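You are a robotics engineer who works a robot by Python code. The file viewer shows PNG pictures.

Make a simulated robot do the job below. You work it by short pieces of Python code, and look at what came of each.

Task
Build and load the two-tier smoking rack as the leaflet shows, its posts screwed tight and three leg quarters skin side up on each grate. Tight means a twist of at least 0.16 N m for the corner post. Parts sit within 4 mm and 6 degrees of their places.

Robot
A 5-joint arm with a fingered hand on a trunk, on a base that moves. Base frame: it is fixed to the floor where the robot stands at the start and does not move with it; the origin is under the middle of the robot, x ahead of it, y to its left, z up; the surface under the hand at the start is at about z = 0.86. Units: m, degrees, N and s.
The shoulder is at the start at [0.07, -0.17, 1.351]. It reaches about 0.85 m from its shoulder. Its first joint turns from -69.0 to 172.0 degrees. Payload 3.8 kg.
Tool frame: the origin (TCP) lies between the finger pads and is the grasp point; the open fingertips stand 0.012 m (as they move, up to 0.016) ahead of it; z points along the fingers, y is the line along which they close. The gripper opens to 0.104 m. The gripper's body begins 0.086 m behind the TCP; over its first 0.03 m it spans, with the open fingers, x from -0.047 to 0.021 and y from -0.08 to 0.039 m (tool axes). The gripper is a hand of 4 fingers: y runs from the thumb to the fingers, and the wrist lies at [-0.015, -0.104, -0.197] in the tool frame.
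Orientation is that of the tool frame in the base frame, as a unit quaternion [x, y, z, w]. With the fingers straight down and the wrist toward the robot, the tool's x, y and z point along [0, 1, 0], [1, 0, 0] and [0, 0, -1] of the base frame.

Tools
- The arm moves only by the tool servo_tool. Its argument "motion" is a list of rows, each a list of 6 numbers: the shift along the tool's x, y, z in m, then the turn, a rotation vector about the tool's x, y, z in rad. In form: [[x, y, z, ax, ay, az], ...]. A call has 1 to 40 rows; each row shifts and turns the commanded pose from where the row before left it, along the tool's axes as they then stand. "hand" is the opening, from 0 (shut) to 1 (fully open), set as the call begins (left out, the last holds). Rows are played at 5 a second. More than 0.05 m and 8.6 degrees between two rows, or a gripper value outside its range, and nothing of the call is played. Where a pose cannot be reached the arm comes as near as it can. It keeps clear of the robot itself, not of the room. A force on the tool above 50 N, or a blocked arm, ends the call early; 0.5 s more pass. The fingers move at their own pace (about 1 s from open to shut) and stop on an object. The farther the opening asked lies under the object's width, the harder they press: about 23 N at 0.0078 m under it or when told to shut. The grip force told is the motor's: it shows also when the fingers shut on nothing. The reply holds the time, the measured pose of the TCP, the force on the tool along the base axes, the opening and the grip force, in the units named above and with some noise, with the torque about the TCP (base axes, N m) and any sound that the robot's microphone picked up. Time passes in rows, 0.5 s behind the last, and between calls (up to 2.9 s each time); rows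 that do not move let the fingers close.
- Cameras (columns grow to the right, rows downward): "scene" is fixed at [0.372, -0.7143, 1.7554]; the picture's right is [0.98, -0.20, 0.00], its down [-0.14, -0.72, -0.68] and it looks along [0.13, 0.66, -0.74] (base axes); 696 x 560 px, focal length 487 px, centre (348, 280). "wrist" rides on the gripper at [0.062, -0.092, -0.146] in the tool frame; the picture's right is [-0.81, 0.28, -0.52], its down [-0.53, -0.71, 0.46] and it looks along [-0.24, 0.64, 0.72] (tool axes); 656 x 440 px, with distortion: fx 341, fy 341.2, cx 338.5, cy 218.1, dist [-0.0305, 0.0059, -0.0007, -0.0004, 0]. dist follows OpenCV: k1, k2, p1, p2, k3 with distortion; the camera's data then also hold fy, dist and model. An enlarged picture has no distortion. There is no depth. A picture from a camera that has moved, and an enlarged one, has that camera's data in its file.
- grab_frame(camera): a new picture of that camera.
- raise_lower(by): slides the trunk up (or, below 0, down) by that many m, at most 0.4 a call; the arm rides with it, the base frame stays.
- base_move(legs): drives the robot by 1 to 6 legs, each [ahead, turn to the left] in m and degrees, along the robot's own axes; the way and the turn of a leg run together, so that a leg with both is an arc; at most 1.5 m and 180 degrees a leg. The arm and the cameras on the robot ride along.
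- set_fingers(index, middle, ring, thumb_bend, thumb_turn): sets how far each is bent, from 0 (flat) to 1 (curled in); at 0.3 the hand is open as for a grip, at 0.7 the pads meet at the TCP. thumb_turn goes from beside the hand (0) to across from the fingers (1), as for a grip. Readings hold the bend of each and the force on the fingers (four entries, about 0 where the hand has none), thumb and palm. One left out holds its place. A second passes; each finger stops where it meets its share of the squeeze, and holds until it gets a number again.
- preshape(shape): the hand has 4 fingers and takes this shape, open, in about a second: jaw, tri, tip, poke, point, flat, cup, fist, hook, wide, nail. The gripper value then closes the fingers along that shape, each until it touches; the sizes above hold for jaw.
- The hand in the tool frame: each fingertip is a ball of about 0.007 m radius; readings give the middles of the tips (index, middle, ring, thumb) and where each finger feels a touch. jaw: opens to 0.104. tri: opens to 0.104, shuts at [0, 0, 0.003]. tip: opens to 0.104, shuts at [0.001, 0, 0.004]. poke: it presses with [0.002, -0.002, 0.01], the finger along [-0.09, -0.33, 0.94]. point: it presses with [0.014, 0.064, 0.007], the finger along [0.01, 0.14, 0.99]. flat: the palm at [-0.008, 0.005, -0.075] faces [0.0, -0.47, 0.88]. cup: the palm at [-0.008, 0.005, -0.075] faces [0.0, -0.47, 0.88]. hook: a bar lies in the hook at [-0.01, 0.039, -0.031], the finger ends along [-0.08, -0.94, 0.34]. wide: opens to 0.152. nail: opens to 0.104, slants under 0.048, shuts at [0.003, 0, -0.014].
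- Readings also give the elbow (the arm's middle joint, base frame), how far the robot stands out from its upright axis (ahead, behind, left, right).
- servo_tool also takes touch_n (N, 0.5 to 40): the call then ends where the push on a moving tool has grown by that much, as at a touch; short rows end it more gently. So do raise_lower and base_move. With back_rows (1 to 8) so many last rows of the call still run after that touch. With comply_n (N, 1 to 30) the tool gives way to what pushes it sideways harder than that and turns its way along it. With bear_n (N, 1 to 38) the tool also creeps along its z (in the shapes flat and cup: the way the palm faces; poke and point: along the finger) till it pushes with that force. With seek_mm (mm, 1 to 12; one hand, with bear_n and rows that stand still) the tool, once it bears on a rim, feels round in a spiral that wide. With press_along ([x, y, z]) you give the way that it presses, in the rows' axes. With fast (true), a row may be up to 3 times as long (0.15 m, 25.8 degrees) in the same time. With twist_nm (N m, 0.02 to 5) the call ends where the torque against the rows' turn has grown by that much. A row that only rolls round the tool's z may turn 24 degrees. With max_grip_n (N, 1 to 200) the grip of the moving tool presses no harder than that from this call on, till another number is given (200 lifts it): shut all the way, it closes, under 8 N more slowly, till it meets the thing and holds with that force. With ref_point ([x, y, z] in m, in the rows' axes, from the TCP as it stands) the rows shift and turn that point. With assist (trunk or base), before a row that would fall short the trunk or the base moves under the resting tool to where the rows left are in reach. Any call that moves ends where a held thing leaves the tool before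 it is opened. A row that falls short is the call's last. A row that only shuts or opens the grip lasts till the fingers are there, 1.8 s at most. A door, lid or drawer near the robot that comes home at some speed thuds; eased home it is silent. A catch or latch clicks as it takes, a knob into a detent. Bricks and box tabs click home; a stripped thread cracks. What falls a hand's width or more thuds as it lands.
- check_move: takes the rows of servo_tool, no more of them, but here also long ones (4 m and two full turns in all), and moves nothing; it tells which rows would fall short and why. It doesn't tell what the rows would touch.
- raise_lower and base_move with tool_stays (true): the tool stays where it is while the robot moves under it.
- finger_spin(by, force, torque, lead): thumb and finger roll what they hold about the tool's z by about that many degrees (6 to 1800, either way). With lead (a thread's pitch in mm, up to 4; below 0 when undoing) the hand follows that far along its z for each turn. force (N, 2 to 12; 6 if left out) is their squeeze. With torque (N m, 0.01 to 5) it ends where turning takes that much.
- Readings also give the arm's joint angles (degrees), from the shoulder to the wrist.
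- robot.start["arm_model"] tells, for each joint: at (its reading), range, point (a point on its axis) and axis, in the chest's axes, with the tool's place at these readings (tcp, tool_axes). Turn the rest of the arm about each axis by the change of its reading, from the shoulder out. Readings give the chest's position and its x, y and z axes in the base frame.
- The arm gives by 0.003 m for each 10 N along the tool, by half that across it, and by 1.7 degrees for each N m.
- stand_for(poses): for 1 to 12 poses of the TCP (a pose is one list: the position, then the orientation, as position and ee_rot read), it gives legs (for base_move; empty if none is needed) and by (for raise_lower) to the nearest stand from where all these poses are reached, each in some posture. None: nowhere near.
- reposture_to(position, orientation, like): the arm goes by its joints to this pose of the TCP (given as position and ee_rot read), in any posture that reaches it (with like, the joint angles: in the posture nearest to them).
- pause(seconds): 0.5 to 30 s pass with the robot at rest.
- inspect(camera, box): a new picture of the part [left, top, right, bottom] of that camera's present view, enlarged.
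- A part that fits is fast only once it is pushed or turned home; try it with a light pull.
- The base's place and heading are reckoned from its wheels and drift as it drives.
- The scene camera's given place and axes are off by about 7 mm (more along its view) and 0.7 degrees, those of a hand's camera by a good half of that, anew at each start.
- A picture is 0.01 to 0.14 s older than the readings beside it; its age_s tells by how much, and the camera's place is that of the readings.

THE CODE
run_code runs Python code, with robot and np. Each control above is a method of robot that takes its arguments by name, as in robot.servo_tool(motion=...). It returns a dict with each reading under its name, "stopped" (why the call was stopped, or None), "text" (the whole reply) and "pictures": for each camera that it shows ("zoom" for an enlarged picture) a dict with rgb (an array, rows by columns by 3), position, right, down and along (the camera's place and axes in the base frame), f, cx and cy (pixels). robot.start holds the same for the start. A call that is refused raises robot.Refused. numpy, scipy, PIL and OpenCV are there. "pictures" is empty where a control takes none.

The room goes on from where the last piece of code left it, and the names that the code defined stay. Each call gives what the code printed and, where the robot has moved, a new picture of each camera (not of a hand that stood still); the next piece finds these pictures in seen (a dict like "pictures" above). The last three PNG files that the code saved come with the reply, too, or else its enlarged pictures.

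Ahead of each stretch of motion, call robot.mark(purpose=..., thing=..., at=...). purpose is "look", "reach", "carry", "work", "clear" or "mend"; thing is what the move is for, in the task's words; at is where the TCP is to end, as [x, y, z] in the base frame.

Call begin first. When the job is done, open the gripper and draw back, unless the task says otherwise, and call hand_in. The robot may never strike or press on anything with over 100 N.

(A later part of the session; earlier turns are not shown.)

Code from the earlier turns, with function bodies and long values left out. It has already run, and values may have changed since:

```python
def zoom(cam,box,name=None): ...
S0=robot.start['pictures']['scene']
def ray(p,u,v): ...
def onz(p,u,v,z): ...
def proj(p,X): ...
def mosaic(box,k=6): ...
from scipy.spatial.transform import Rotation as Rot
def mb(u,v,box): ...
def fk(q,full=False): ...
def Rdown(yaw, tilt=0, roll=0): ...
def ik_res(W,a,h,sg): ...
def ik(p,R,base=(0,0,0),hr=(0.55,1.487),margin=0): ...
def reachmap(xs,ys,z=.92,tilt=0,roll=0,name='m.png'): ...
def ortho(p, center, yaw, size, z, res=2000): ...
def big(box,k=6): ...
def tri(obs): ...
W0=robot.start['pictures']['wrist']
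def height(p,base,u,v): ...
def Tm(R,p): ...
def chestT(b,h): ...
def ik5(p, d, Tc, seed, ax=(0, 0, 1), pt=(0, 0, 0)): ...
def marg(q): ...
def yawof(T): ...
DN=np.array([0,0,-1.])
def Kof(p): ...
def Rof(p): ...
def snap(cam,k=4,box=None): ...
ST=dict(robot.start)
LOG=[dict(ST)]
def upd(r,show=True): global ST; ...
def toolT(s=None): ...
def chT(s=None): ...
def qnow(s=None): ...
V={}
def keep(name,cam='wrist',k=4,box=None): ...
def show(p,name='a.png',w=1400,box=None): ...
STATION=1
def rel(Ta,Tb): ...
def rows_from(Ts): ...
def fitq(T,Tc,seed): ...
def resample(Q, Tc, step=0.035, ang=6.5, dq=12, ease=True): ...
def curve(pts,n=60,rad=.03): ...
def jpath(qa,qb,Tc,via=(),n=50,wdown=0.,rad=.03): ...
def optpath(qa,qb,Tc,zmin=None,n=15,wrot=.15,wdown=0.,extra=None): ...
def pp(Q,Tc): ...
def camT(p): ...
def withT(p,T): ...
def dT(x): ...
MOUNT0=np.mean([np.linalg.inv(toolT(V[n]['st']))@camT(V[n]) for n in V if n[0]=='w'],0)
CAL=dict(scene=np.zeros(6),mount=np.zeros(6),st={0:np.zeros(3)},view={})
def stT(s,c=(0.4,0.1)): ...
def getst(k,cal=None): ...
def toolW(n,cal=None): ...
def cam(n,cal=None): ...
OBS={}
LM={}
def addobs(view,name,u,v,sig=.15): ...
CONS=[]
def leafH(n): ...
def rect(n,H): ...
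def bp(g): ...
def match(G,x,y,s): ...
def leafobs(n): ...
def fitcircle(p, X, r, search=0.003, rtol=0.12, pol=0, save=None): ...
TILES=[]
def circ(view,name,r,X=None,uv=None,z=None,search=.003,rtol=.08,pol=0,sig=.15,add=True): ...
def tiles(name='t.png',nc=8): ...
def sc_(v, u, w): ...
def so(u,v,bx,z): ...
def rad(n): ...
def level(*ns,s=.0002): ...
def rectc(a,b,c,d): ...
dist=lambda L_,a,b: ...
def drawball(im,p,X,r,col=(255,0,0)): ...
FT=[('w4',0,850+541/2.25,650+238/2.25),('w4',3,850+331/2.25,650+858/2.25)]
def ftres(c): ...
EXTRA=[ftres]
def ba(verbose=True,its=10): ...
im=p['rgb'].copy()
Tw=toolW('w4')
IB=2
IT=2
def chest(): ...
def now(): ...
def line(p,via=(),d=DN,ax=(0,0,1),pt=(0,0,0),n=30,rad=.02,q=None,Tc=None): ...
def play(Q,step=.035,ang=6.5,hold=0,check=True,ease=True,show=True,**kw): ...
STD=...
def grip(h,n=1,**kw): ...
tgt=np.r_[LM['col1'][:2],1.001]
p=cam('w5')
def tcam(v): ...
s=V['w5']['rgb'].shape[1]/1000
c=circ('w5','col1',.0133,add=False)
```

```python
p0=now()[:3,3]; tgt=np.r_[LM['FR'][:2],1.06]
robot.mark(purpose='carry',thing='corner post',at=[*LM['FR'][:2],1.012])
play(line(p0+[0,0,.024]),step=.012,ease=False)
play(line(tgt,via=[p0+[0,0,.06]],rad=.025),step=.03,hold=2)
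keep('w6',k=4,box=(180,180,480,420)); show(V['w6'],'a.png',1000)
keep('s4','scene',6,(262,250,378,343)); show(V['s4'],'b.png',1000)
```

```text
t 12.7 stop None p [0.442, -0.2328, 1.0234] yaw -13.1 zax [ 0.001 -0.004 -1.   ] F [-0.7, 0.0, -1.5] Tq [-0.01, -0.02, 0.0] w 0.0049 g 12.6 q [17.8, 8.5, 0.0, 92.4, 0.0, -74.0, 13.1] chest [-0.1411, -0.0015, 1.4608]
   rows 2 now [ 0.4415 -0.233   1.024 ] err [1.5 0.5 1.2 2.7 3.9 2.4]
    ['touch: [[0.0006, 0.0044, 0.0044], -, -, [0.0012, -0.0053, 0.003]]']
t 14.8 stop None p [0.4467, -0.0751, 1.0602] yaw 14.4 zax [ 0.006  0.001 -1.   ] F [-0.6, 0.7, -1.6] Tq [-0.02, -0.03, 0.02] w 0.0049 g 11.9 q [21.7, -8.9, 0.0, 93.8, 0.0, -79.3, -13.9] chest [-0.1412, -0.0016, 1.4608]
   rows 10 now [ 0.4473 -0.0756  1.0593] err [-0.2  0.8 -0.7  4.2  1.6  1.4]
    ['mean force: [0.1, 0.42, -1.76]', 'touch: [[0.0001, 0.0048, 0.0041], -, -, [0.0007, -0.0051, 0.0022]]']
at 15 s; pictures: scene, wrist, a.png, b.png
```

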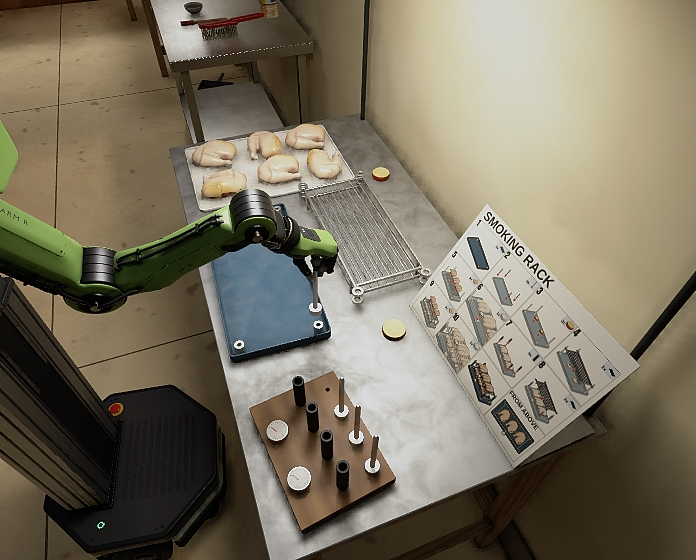

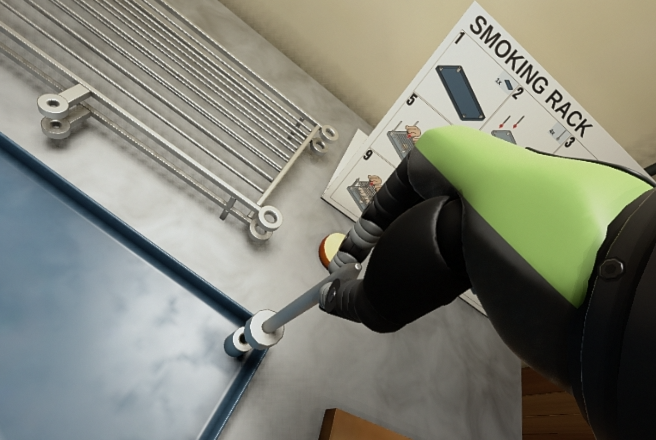

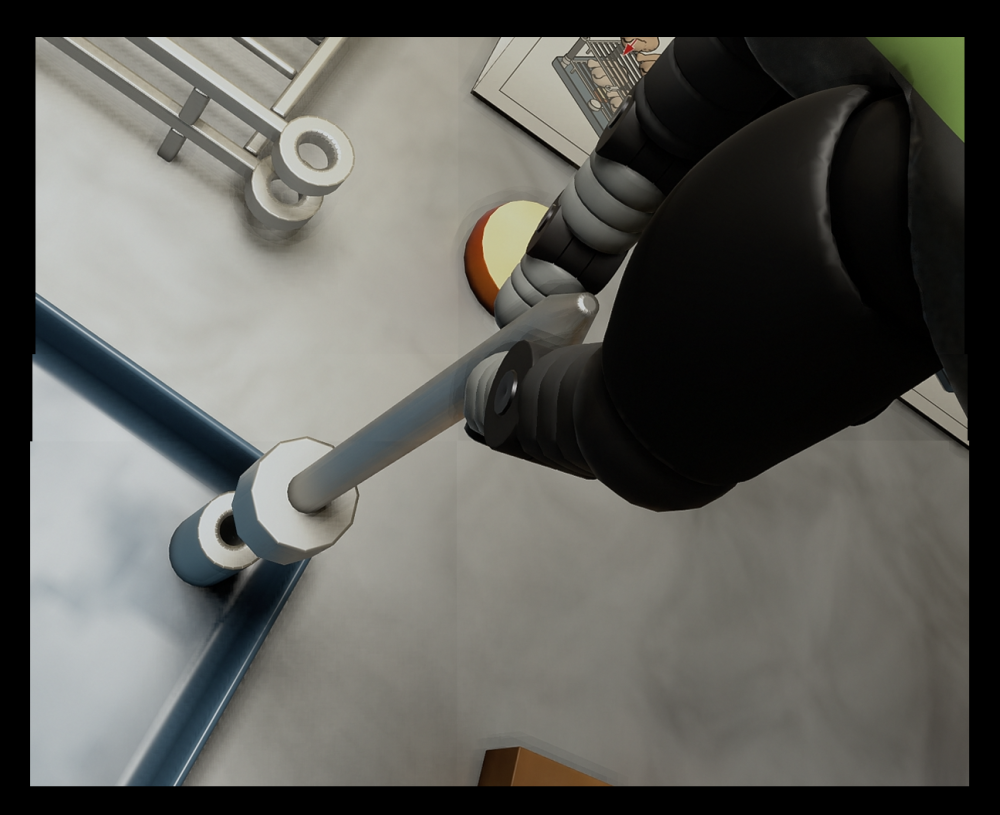

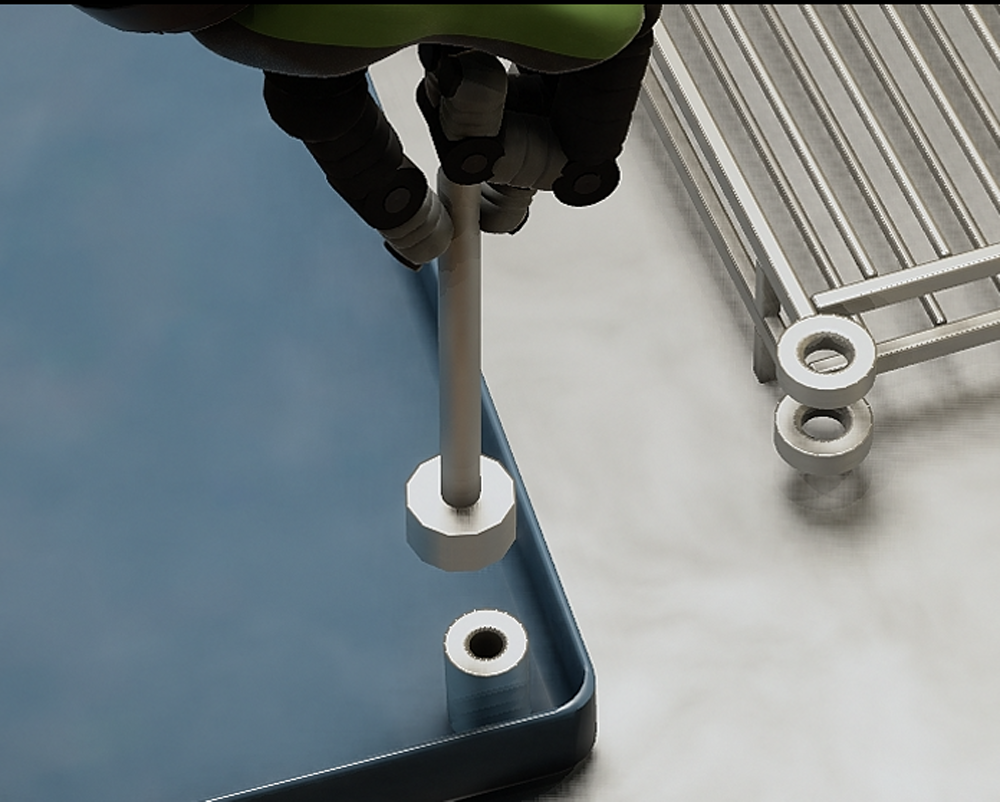

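```python
Tw=toolW('w6'); X=Tw[:3,:3]@[0,-.002,.1031]+Tw[:3,3]
cw=circ('w6','held',.0133,X=X,add=False,search=.004); cs_=circ('s4','held',.0133,X=X,add=False,search=.004)
print(cw,cs_,tri([(cam('w6'),*proj(cam('w6'),cw)[0]),(cam('s4'),*proj(cam('s4'),cs_)[0])]))
print('in tool',np.linalg.inv(Tw)@np.r_[cw,1])
print('FR',circ('w6','FR',.0107),circ('s4','FR',.0107,add=False),LM['FR']); print('g4',circ('w6','g4',.0131),LM['g4'])
print(Tw[:3,3],now()[:3,3]); tiles()
```

```text
[ 0.4453 -0.0755  0.9573] [ 0.4438 -0.0762  0.9573] (array([ 0.4446, -0.0757,  0.9572]), [0.0007577907765536277, 0.0007577907765536683])
in tool [ 0.0005 -0.0044  0.1031  1.    ]
FR [ 0.4498 -0.075   0.8945] [ 0.4482 -0.0756  0.8945] [ 0.4482 -0.0756  0.8945]
g4 [ 0.5518 -0.0129  0.9162] [ 0.5503 -0.0134  0.9162]
[ 0.4492 -0.0749  1.0604] [ 0.4473 -0.0756  1.0593]
at 15 s; pictures: t.png
```

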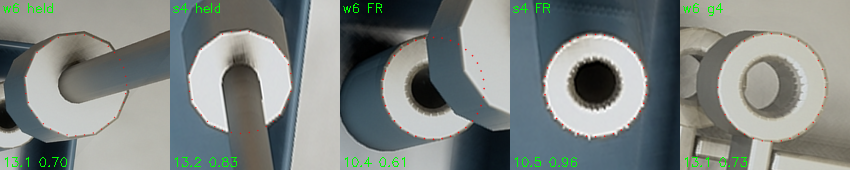

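```python
PT_=np.array([.0005,-.0044,.1031]); AXP=PT_-[.0005,-.0002,.0036]; AXP/=np.linalg.norm(AXP)
print((now()@np.r_[PT_,1]))
play(line(np.r_[LM['FR'][:2],.930],ax=AXP,pt=PT_),step=.012,hold=1)
def zv(name,camn,X,half=40):
    # one enlarged picture round world point X
    if camn=='scene': u,v=proj(withT(S0,camT(S0)@dT(CAL['scene'])),X)[0]; Wd,Hd=696,560; hw,hh=58,46.5
    else: u,v=proj(withT(W0,now()@MOUNT0@dT(CAL['mount'])),X)[0]; Wd,Hd=656,440; hw=half*1.49; hh=half
    l=int(np.clip(u-hw,0,Wd-2*hw)); t=int(np.clip(v-hh,0,Hd-2*hh))
    p=dict(zoom(camn,[l,t,l+int(2*hw),t+int(2*hh)])); p['cx']-=.5; p['cy']-=.5; p.pop('dist',None); p['cam']=camn; p['st']=dict(ST); p['station']=STATION; V[name]=p; return p
X=(now()@np.r_[PT_,1])[:3]; zv('s5','scene',X); print(X,circ('s5','held',.0133,X=X,add=False),LM['FR']); show(V['s5'],'a.png',900); tiles()
```

```text
[ 0.4434 -0.0763  0.9561  1.    ]
t 15.9 stop None p [0.4505, -0.0747, 1.0336] yaw 13.1 zax [ 0.036  0.01  -0.999] F [0.0, -0.3, -1.1] Tq [0.0, -0.01, 0.03] w 0.0049 g 12.0 q [19.3, -8.8, 0.0, 91.3, 0.0, -72.3, -13.0] chest [-0.1405, -0.001, 1.4605]
   rows 5 now [ 0.4493 -0.0744  1.0337] err [-1.4 -1.4  0.5 -2.7 -2.3  2.4]
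    ['touch: [[-0.0004, 0.0056, 0.0044], -, -, [0.0005, -0.0054, 0.0034]]']
[ 0.4488 -0.0738  0.9305] [ 0.4506 -0.0736  0.9305] [ 0.4482 -0.0756  0.8945]
at 16 s; pictures: scene, wrist, a.png, t.png
```

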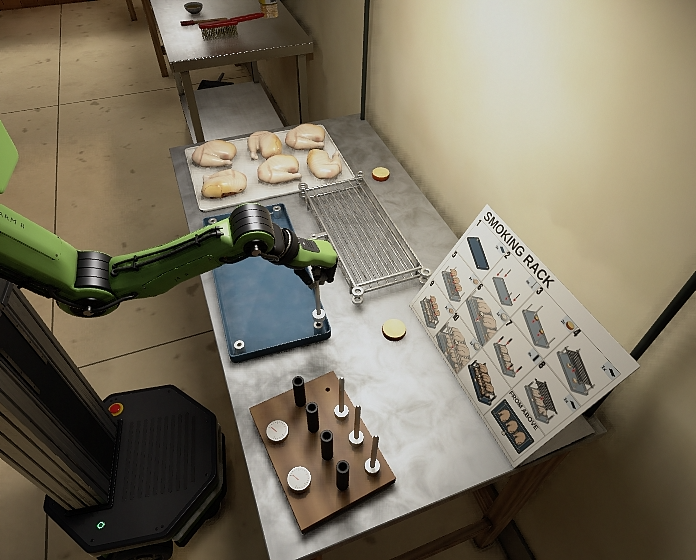

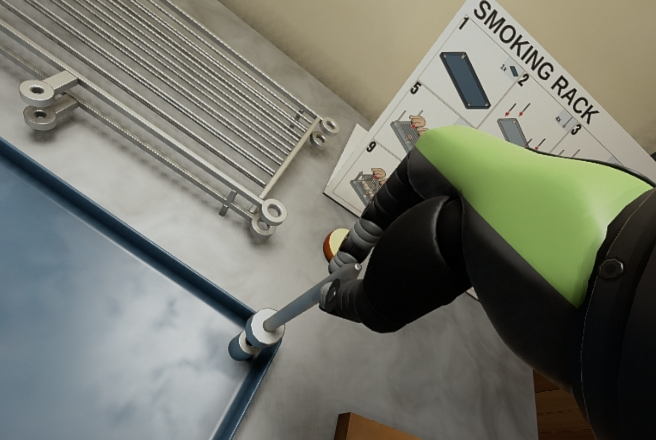

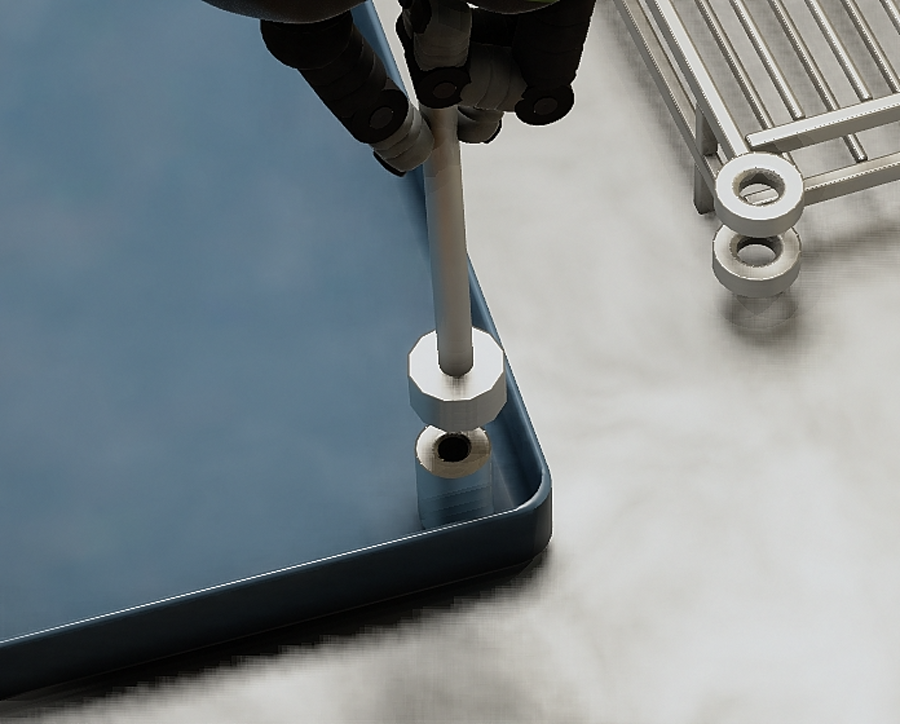

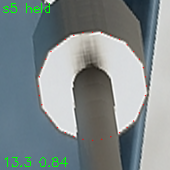

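```python
zv('w7','wrist',X); Tw=toolW('w7'); cw=circ('w7','held',.0133,X=Tw[:3,:3]@PT_+Tw[:3,3],add=False); print('in tool',np.linalg.inv(Tw)@np.r_[cw,1],cw,Tw[:3,3]); TILES.clear()
for s in LOG[4:]: print(s['clock'],qnow(s),(chest()@fk(qnow(s)))[:3,3],np.array(s['position']))
```

```text
in tool [ 0.0004 -0.003   0.1032  1.    ] [ 0.451  -0.0734  0.9315] [ 0.4501 -0.0741  1.0347]
6.8 [-15.5  42.9 126.3 -50.   54.3] [ 0.3421 -0.3171  1.1257] [ 0.343  -0.3148  1.1254]
8.5 [ 21.3   8.9  95.9 -81.6  13.9] [ 0.4478 -0.2343  1.0649] [ 0.4478 -0.2335  1.065 ]
9.8 [ 17.2   8.1  88.3 -69.3  13.1] [ 0.4432 -0.2319  0.9994] [ 0.4436 -0.2309  0.9998]
11.9 [ 17.1   8.1  88.3 -69.3  13.1] [ 0.4424 -0.2319  0.9985] [ 0.4437 -0.2312  0.9995]
12.7 [ 17.8   8.5  92.4 -74.   13.1] [ 0.4416 -0.2331  1.0238] [ 0.442  -0.2328  1.0234]
14.8 [ 21.7  -8.9  93.8 -79.3 -13.9] [ 0.4474 -0.0756  1.0592] [ 0.4467 -0.0751  1.0602]
15.9 [ 19.3  -8.8  91.3 -72.3 -13. ] [ 0.4493 -0.0744  1.0337] [ 0.4505 -0.0747  1.0336]
at 16 s; pictures: 260_zoom.png
```

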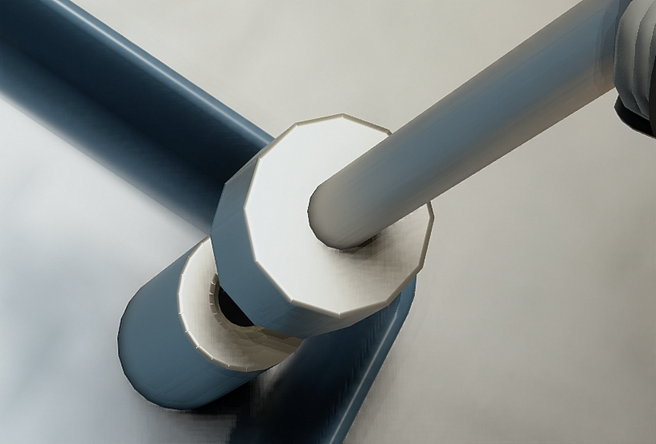

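```python
PT_=np.array([.0004,-.003,.1031]); AXP=PT_-[.0005,-.0002,.0036]; AXP/=np.linalg.norm(AXP)
Xn=(now()@np.r_[PT_,1])[:3]; off=Xn[:2]-[.4507,-.0735]; print(Xn,off)
aim=LM['FR'][:2]+off
play(line(np.r_[aim,.905],via=[np.r_[aim,.925]],ax=AXP,pt=PT_,rad=.003),step=.003,touch_n=3,ease=False)
X=(now()@np.r_[PT_,1])[:3]; zv('s6','scene',X); print(X,circ('s6','held',.0133,X=X,add=False),LM['FR']); show(V['s6'],'a.png',900); TILES.clear()
zv('w8','wrist',X); show(V['w8'],'b.png',700)
```

```text
[ 0.4502 -0.0736  0.9306] [-0.0005 -0.0001]
t 18.2 stop stopped in row 9: the force on the tool changed by as much as was asked; the commanded pose now lies on the row's line, as far along as the tool got p [0.4487, -0.0761, 1.016] yaw 12.5 zax [ 0.029  0.01  -1.   ] F [1.6, 1.7, -1.7] Tq [0.0, -0.03, -0.01] w 0.0048 g 11.6 q [18.7, -8.4, 0.0, 88.8, 0.0, -69.7, -12.4] chest [-0.1405, 0.0009, 1.4612]
   rows 9 now [ 0.4482 -0.076   1.016 ] err [-0.1 -0.5  7.8  1.3 -3.2 -2.9]
    ['touch: [[0.0008, 0.0057, 0.0043], -, -, [0.0011, -0.0053, 0.0028]]', "stopped in row 9: the force on the tool changed by as much as was asked; the commanded pose now lies on the row's line, as far along as the tool got"]
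[ 0.448  -0.0752  0.9128] [ 0.4483 -0.075   0.9128] [ 0.4482 -0.0756  0.8945]
at 18 s; pictures: scene, wrist, a.png, b.png
```

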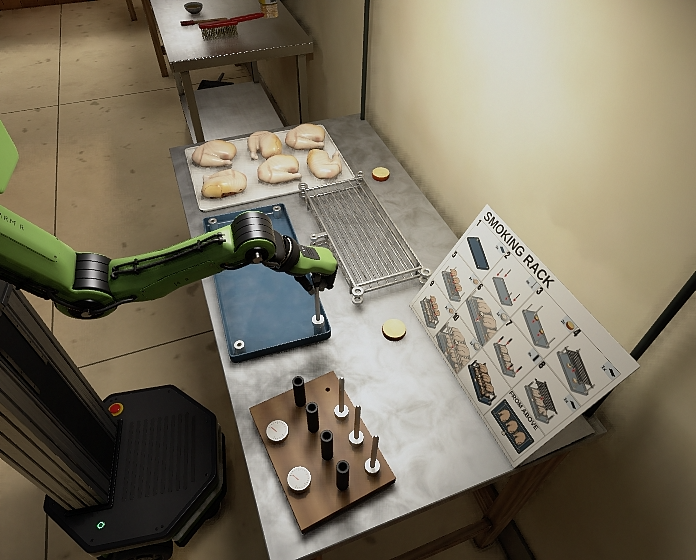

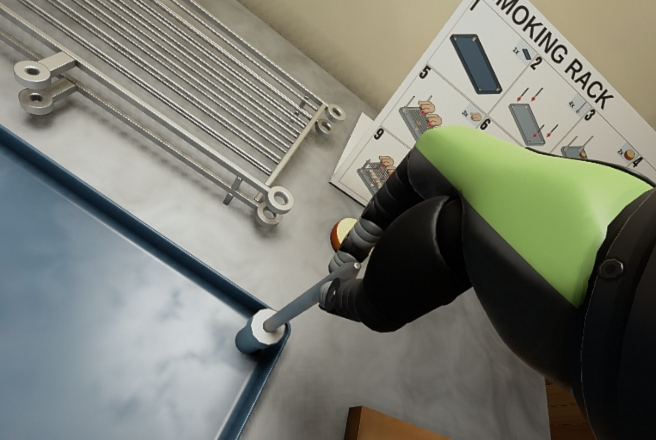

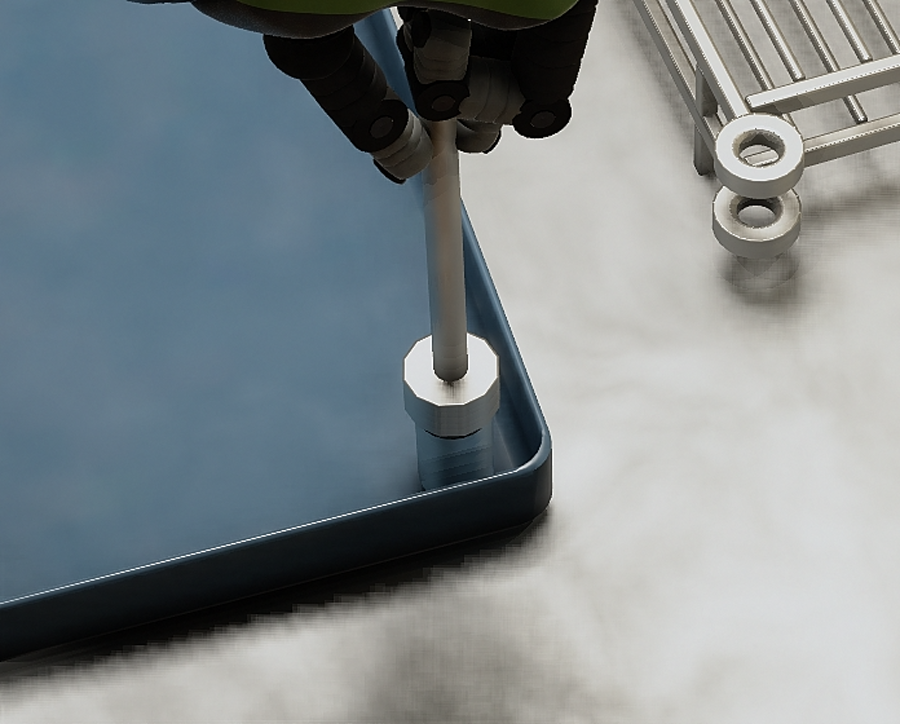

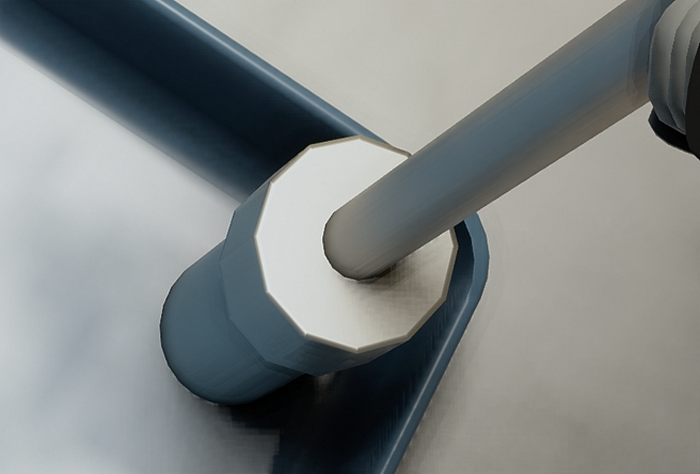

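```python
robot.mark(purpose='work',thing='corner post',at=[*LM['FR'][:2],1.011])
p0=now()[:3,3]
play(line(np.r_[LM['FR'][:2],p0[2]-.0036-.0005],pt=(.0005,-.0002,.0036)),step=.003,hold=2,bear_n=2,ease=False)
r=upd(robot.finger_spin(by=360,force=8,torque=.07,lead=2)); print(r['text'])
zv('s7','scene',X); show(V['s7'],'a.png',900); zv('w9','wrist',X); show(V['w9'],'b.png',700)
def colz(v,b):
    c=circ(v,'held',.0133,X=np.r_[LM[b][:2],.910],add=False,search=.005); p=cam(v); TILES.clear()
    dz,e=height(p,LM[b],*proj(p,c)[0]); return round(dz*1e3,1),round(e,1)
print(colz('s6','FR'),colz('s7','FR'))
```

```text
t 18.9 stop None p [0.4491, -0.0765, 1.0159] yaw 13.3 zax [ 0.006  0.001 -1.   ] F [0.2, 2.7, 0.3] Tq [0.0, -0.02, 0.01] w 0.0048 g 11.5 q [19.7, -8.3, 0.0, 87.8, 0.0, -71.2, -13.1] chest [-0.1406, 0.0009, 1.4612]
   rows 3 now [ 0.4483 -0.0765  1.0155] err [ 0.3  0.3  0.   3.6  1.2 -1.1]
    ['mean force: [1.25, 2.23, 0.56]', 'touch: [[0.0008, 0.0042, 0.004], -, -, [0.0016, -0.0055, 0.0028]]']
t 39.4 stop None p [0.4473, -0.0763, 1.0138] yaw 13.2 zax [ 0.003 -0.002 -1.   ] F [-0.3, -0.1, 0.4] Tq [-0.01, -0.03, 0.02] w 0.0113 g 0.1 q [19.6, -8.3, 0.0, 87.6, 0.0, -70.9, -13.0] chest [-0.1415, -0.0005, 1.4613]
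clock: 39.4
position: [0.4473, -0.0763, 1.0138]
ee_rot: [0.621, 0.784, 0.0, 0.002]
force: [-0.3, -0.1, 0.4]
wrist_torque: [-0.01, -0.03, 0.02]
width: 0.0113
grasp_force: 0.1
shape: tip
bend: [0.65, 0.96, 0.97, 0.67, 1.0]
finger forces: [0.1, 0.0, 0.1, 0.0, 0.0, 0.0]
fingertips: [[0.0057, 0.0126, 0.0038], [-0.008, -0.0033, -0.0501], [-0.0246, -0.0048, -0.0592], [-0.0051, -0.0132, 0.0032]]
joint angles: [19.6, -8.3, 0.0, 87.6, 0.0, -70.9, -13.0]
elbow: [0.0682, -0.1193, 1.1537]
trunk travel left (down, up): [-0.914, 0.026]
robot x, y, heading: [-0.1409, 0.0022, -0.0]
stands out: [0.635, 0.272, 0.309, 0.309]
chest position: [-0.1415, -0.0005, 1.4613]
chest axes: [[1.0, -0.0001, -0.0001], [0.0001, 1.0, 0.0001], [0.0001, -0.0001, 1.0]]
fingers rolled: 362.0
strokes: 10
(np.float64(19.1), np.float64(0.2)) (np.float64(18.2), np.float64(0.1))
at 39 s; pictures: scene, wrist, a.png, b.png
```

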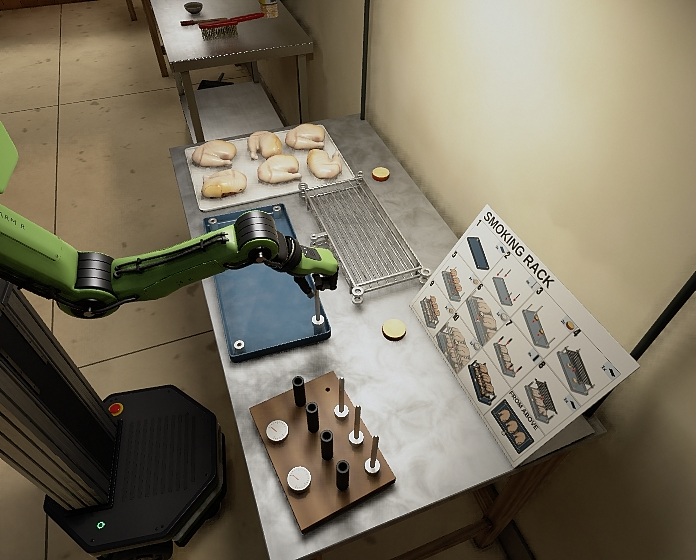

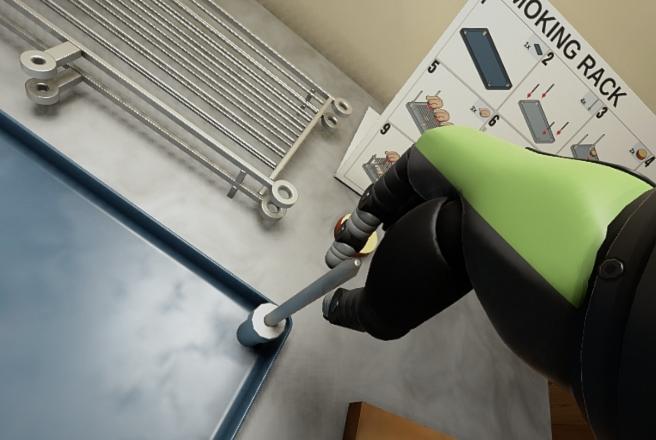

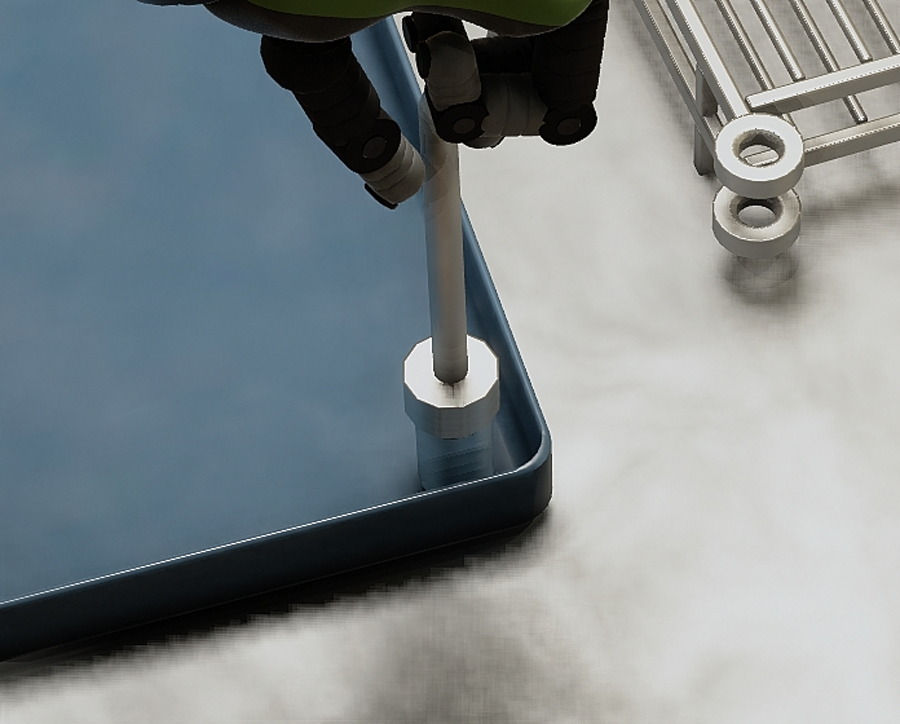

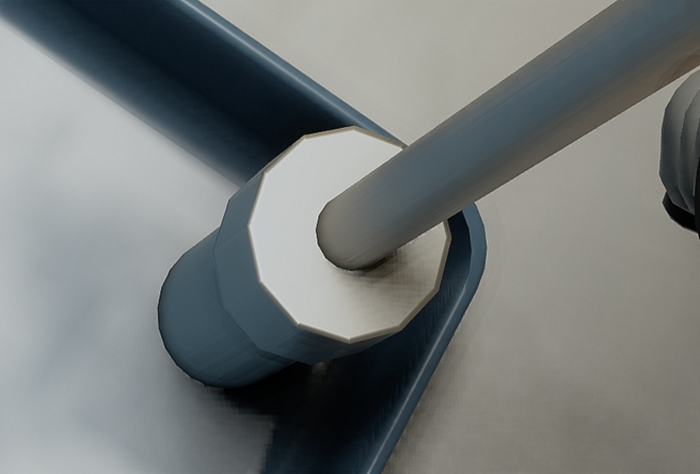

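```python
r=upd(robot.finger_spin(by=1080,force=10,torque=.07,lead=1.25)); print([l for l in r['text'].split('\n') if l.split(':')[0] not in STD])
zv('s8','scene',X); show(V['s8'],'a.png',900); zv('w10','wrist',X); show(V['w10'],'b.png',700)
print(colz('s8','FR'))
```

```text
t 52.4 stop the wrist has no room to roll p [0.4501, -0.076, 1.0124] yaw 13.2 zax [ 0.004 -0.001 -1.   ] F [0.9, -0.7, 0.2] Tq [-0.01, -0.01, 0.02] w 0.0062 g 10.4 q [19.6, -8.3, 0.0, 87.4, 0.0, -70.6, -13.1] chest [-0.1413, -0.0005, 1.4613]
['mean force: [0.65, -0.04, -0.18]', 'touch: [[0.001, 0.0047, 0.005], -, -, [0.0008, -0.0038, 0.002]]', 'fingers rolled: 89.0', 'strokes: 2', 'stopped: the wrist has no room to roll']
(np.float64(18.0), np.float64(0.1))
at 52 s; pictures: scene, wrist, a.png, b.png
```

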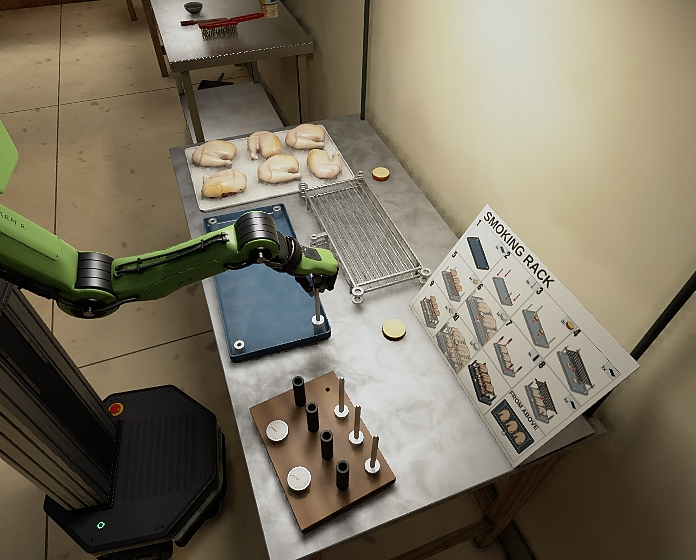

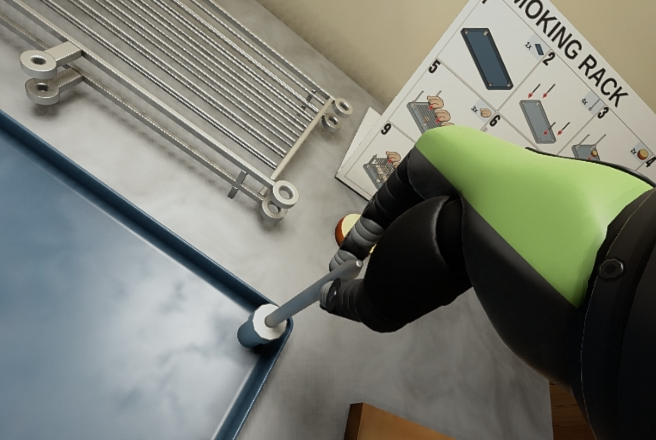

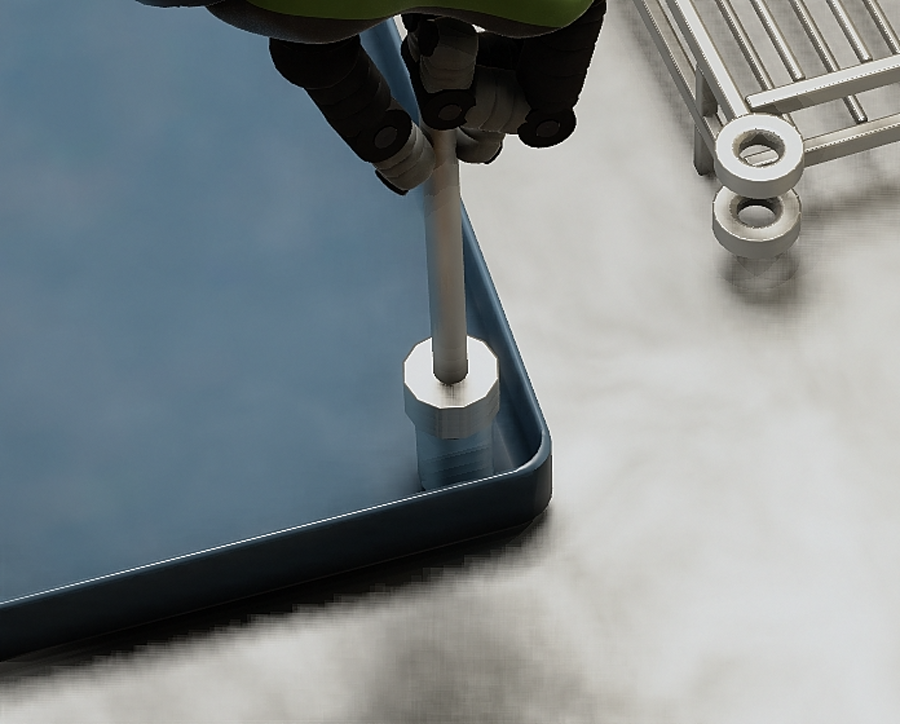

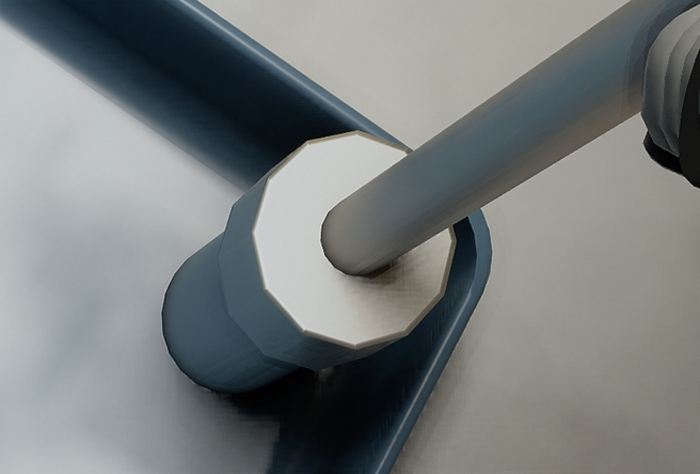

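```python
def extra(r): return [l for l in r['text'].split('\n') if l.split(':')[0] not in STD]
r=upd(robot.finger_spin(by=360,force=10,lead=1.0)); print(extra(r))
zv('s8','scene',X); show(V['s8'],'a.png',900); zv('w10','wrist',X); show(V['w10'],'b.png',700)
print(colz('s8','FR'))
```

```text
t 74.9 stop the wrist has no room to roll p [0.4485, -0.0771, 1.0132] yaw 13.2 zax [ 0.004 -0.001 -1.   ] F [1.0, 0.1, 0.0] Tq [0.0, -0.06, -0.04] w 0.0044 g 9.9 q [19.6, -8.2, 0.0, 87.3, 0.0, -70.6, -13.0] chest [-0.1411, -0.0006, 1.4613]
['mean force: [1.31, -0.67, 0.05]', 'touch: [[0.003, 0.0056, 0.0047], -, -, [0.0018, -0.0038, 0.0036]]', 'fingers rolled: 290.0', 'strokes: 8', 'stopped: the wrist has no room to roll']
(np.float64(17.2), np.float64(0.1))
at 75 s; pictures: scene, wrist, a.png, b.png
```

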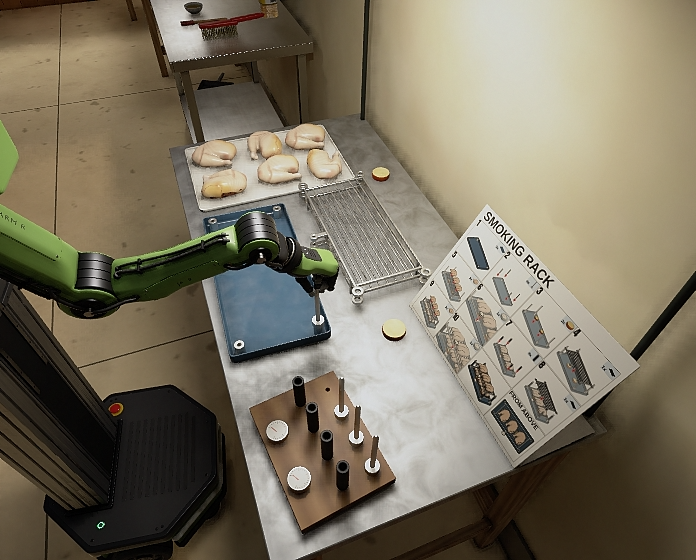

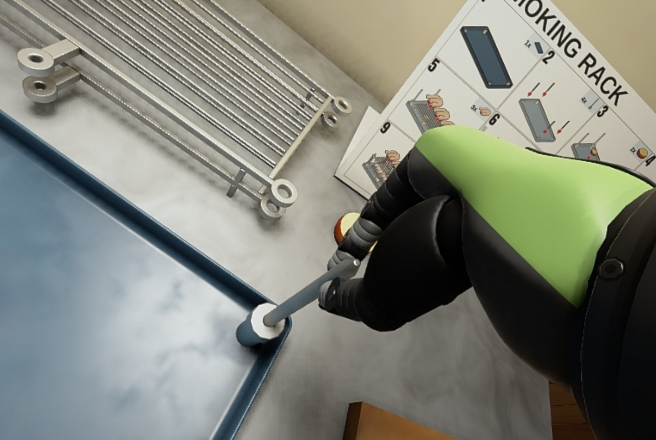

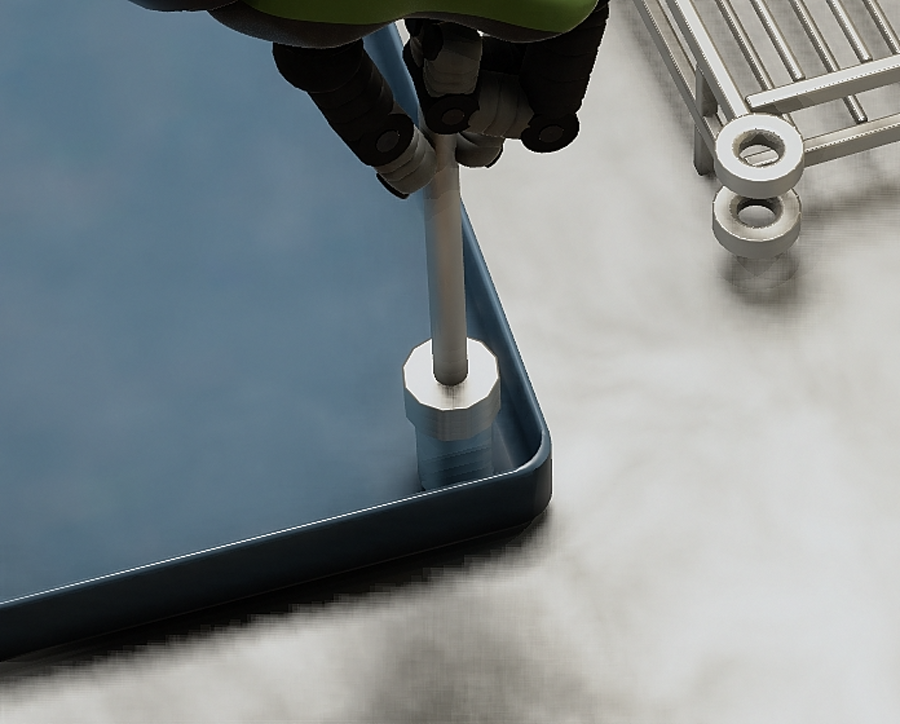

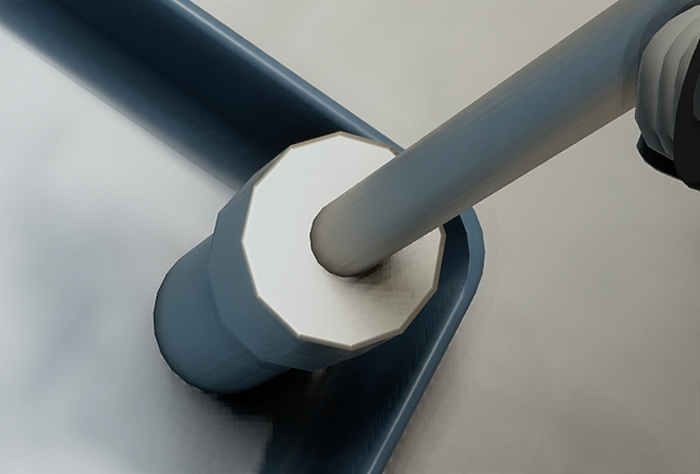

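```python
r=upd(robot.finger_spin(by=1080,force=7,lead=1.0)); print(extra(r))
zv('s8','scene',X); zv('w10','wrist',X); show(V['w10'],'b.png',700)
print(colz('s8','FR'))
```

```text
t 85.6 stop the wrist has no room to roll p [0.4507, -0.0774, 1.0118] yaw 13.2 zax [ 0.004 -0.001 -1.   ] F [1.2, -1.0, 1.7] Tq [-0.03, -0.04, -0.02] w 0.0038 g 9.2 q [19.7, -8.1, 0.0, 87.1, 0.0, -70.4, -13.0] chest [-0.1414, -0.0007, 1.4613]
['mean force: [1.51, -1.21, 0.09]', 'touch: [[0.0017, 0.0053, 0.0044], -, -, [0.0021, -0.0051, 0.0032]]', 'fingers rolled: 91.0', 'strokes: 2', 'stopped: the wrist has no room to roll']
(np.float64(16.9), np.float64(0.1))
at 86 s; pictures: scene, wrist, b.png
```

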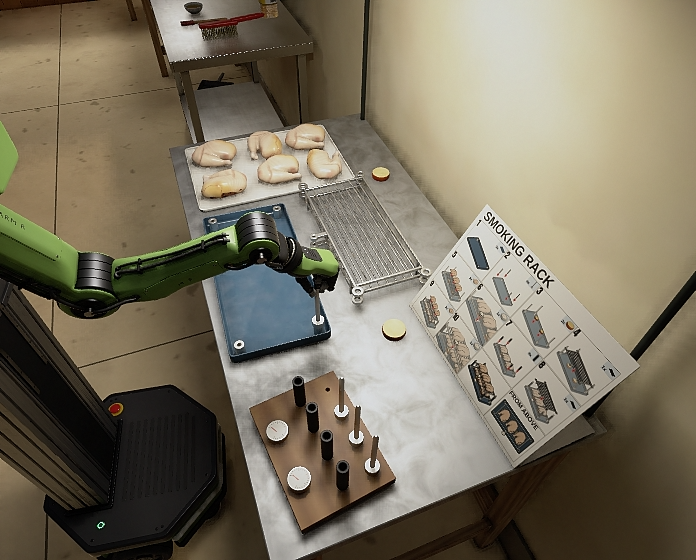

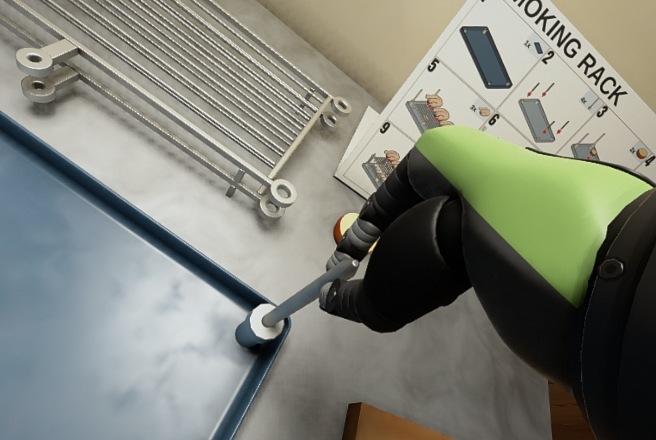

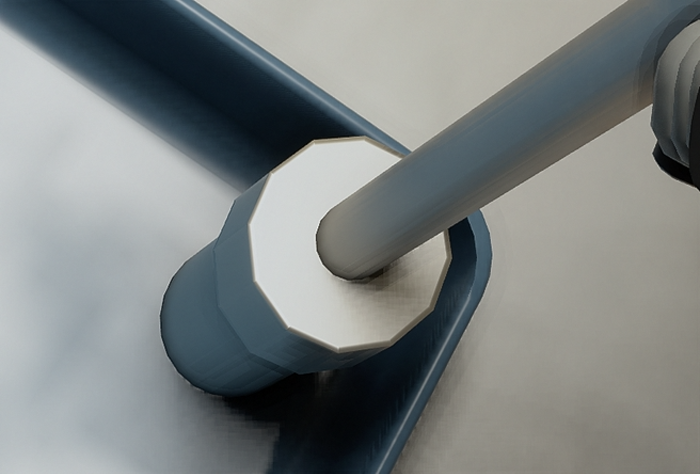

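```python
play(line(np.r_[LM['FR'][:2],1.0125]),step=.004,ease=False,hold=1)
r=upd(robot.finger_spin(by=450,force=7)); print(extra(r))
zv('s8','scene',X); zv('w10','wrist',X); show(V['w10'],'b.png',700)
print(colz('s8','FR'))
```

```text
t 86.1 stop None p [0.4492, -0.076, 1.0121] yaw 13.5 zax [-0.002 -0.003 -1.   ] F [3.1, -2.7, -1.0] Tq [0.01, -0.03, -0.02] w 0.0038 g 12.2 q [19.9, -8.3, 0.0, 87.1, 0.0, -71.0, -13.3] chest [-0.1386, -0.0009, 1.4608]
   rows 2 now [ 0.4487 -0.076   1.013 ] err [ 0.5 -0.5  0.5 -1.6  2.4  3.1]
    ['touch: [[0.0015, 0.0044, 0.0044], -, -, [0.0009, -0.005, 0.0033]]']
t 91.1 stop it turns too hard, or the strokes slip, at about 0.03 N m p [0.4491, -0.0744, 1.0131] yaw 13.6 zax [-0.004 -0.002 -1.   ] F [0.2, 0.4, 0.3] Tq [-0.01, 0.03, 0.03] w 0.0125 g 0.0 q [19.9, -8.4, 0.0, 87.1, 0.0, -71.2, -13.3] chest [-0.1401, 0.0, 1.4613]
['fingers rolled: 83.0', 'strokes: 2', 'stopped: it turns too hard, or the strokes slip, at about 0.03 N m']
(np.float64(16.7), np.float64(0.1))
at 91 s; pictures: scene, wrist, b.png
```

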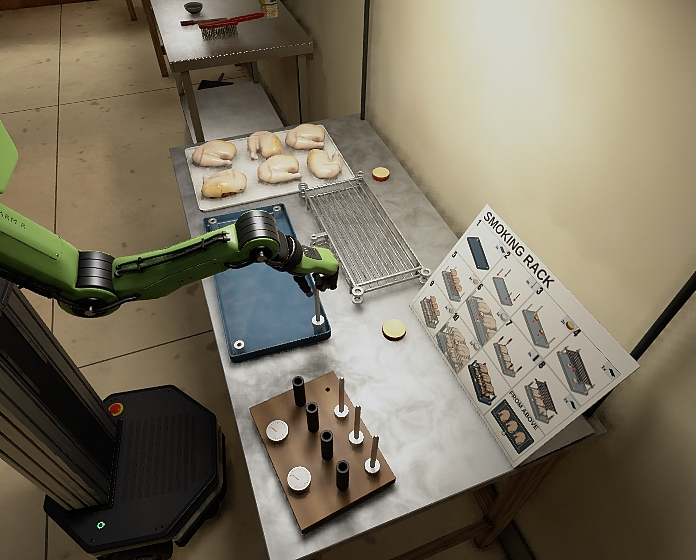

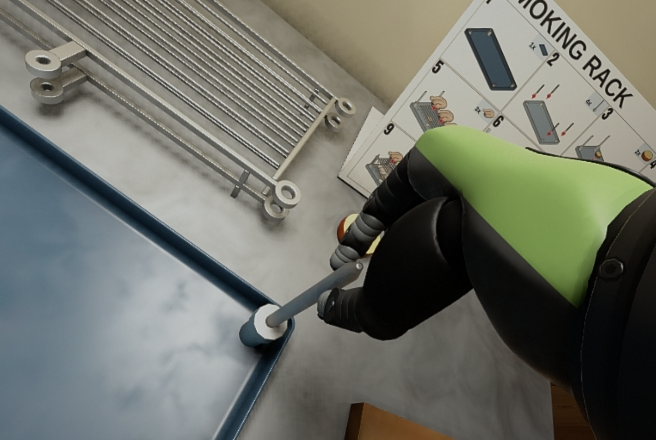

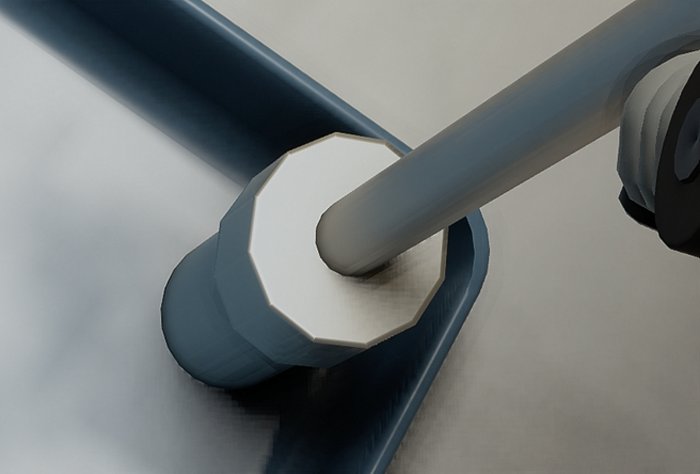

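```python
for i in range(2):
    r=upd(robot.finger_spin(by=360,force=12),False); zv('s8','scene',X); print(r['clock'],extra(r),colz('s8','FR'),r['fingertips'][0],r['fingertips'][3],r['width'])
```

```text
104.1 ['mean force: [1.63, 0.17, -0.07]', 'fingers rolled: 204.0', 'strokes: 5', 'stopped: it turns too hard, or the strokes slip, at about 0.05 N m'] (np.float64(15.9), np.float64(0.1)) [0.0007, 0.013, 0.0041] [-0.0002, -0.0149, 0.0018] 0.0152
106.4 ['mean force: [-2.82, 4.88, 0.01]', 'touch: [[-0.0009, 0.0007, 0.0019], -, -, -]', 'fingers rolled: 0.0', 'strokes: 0', 'stopped: thumb and finger are shut, and hold nothing between them'] (np.float64(15.3), np.float64(0.7)) [0.0032, -0.003, 0.0024] [-0.0041, -0.0075, 0.0023] 0.0001
at 106 s; pictures: scene, wrist, 291_zoom.png, 293_zoom.png
```

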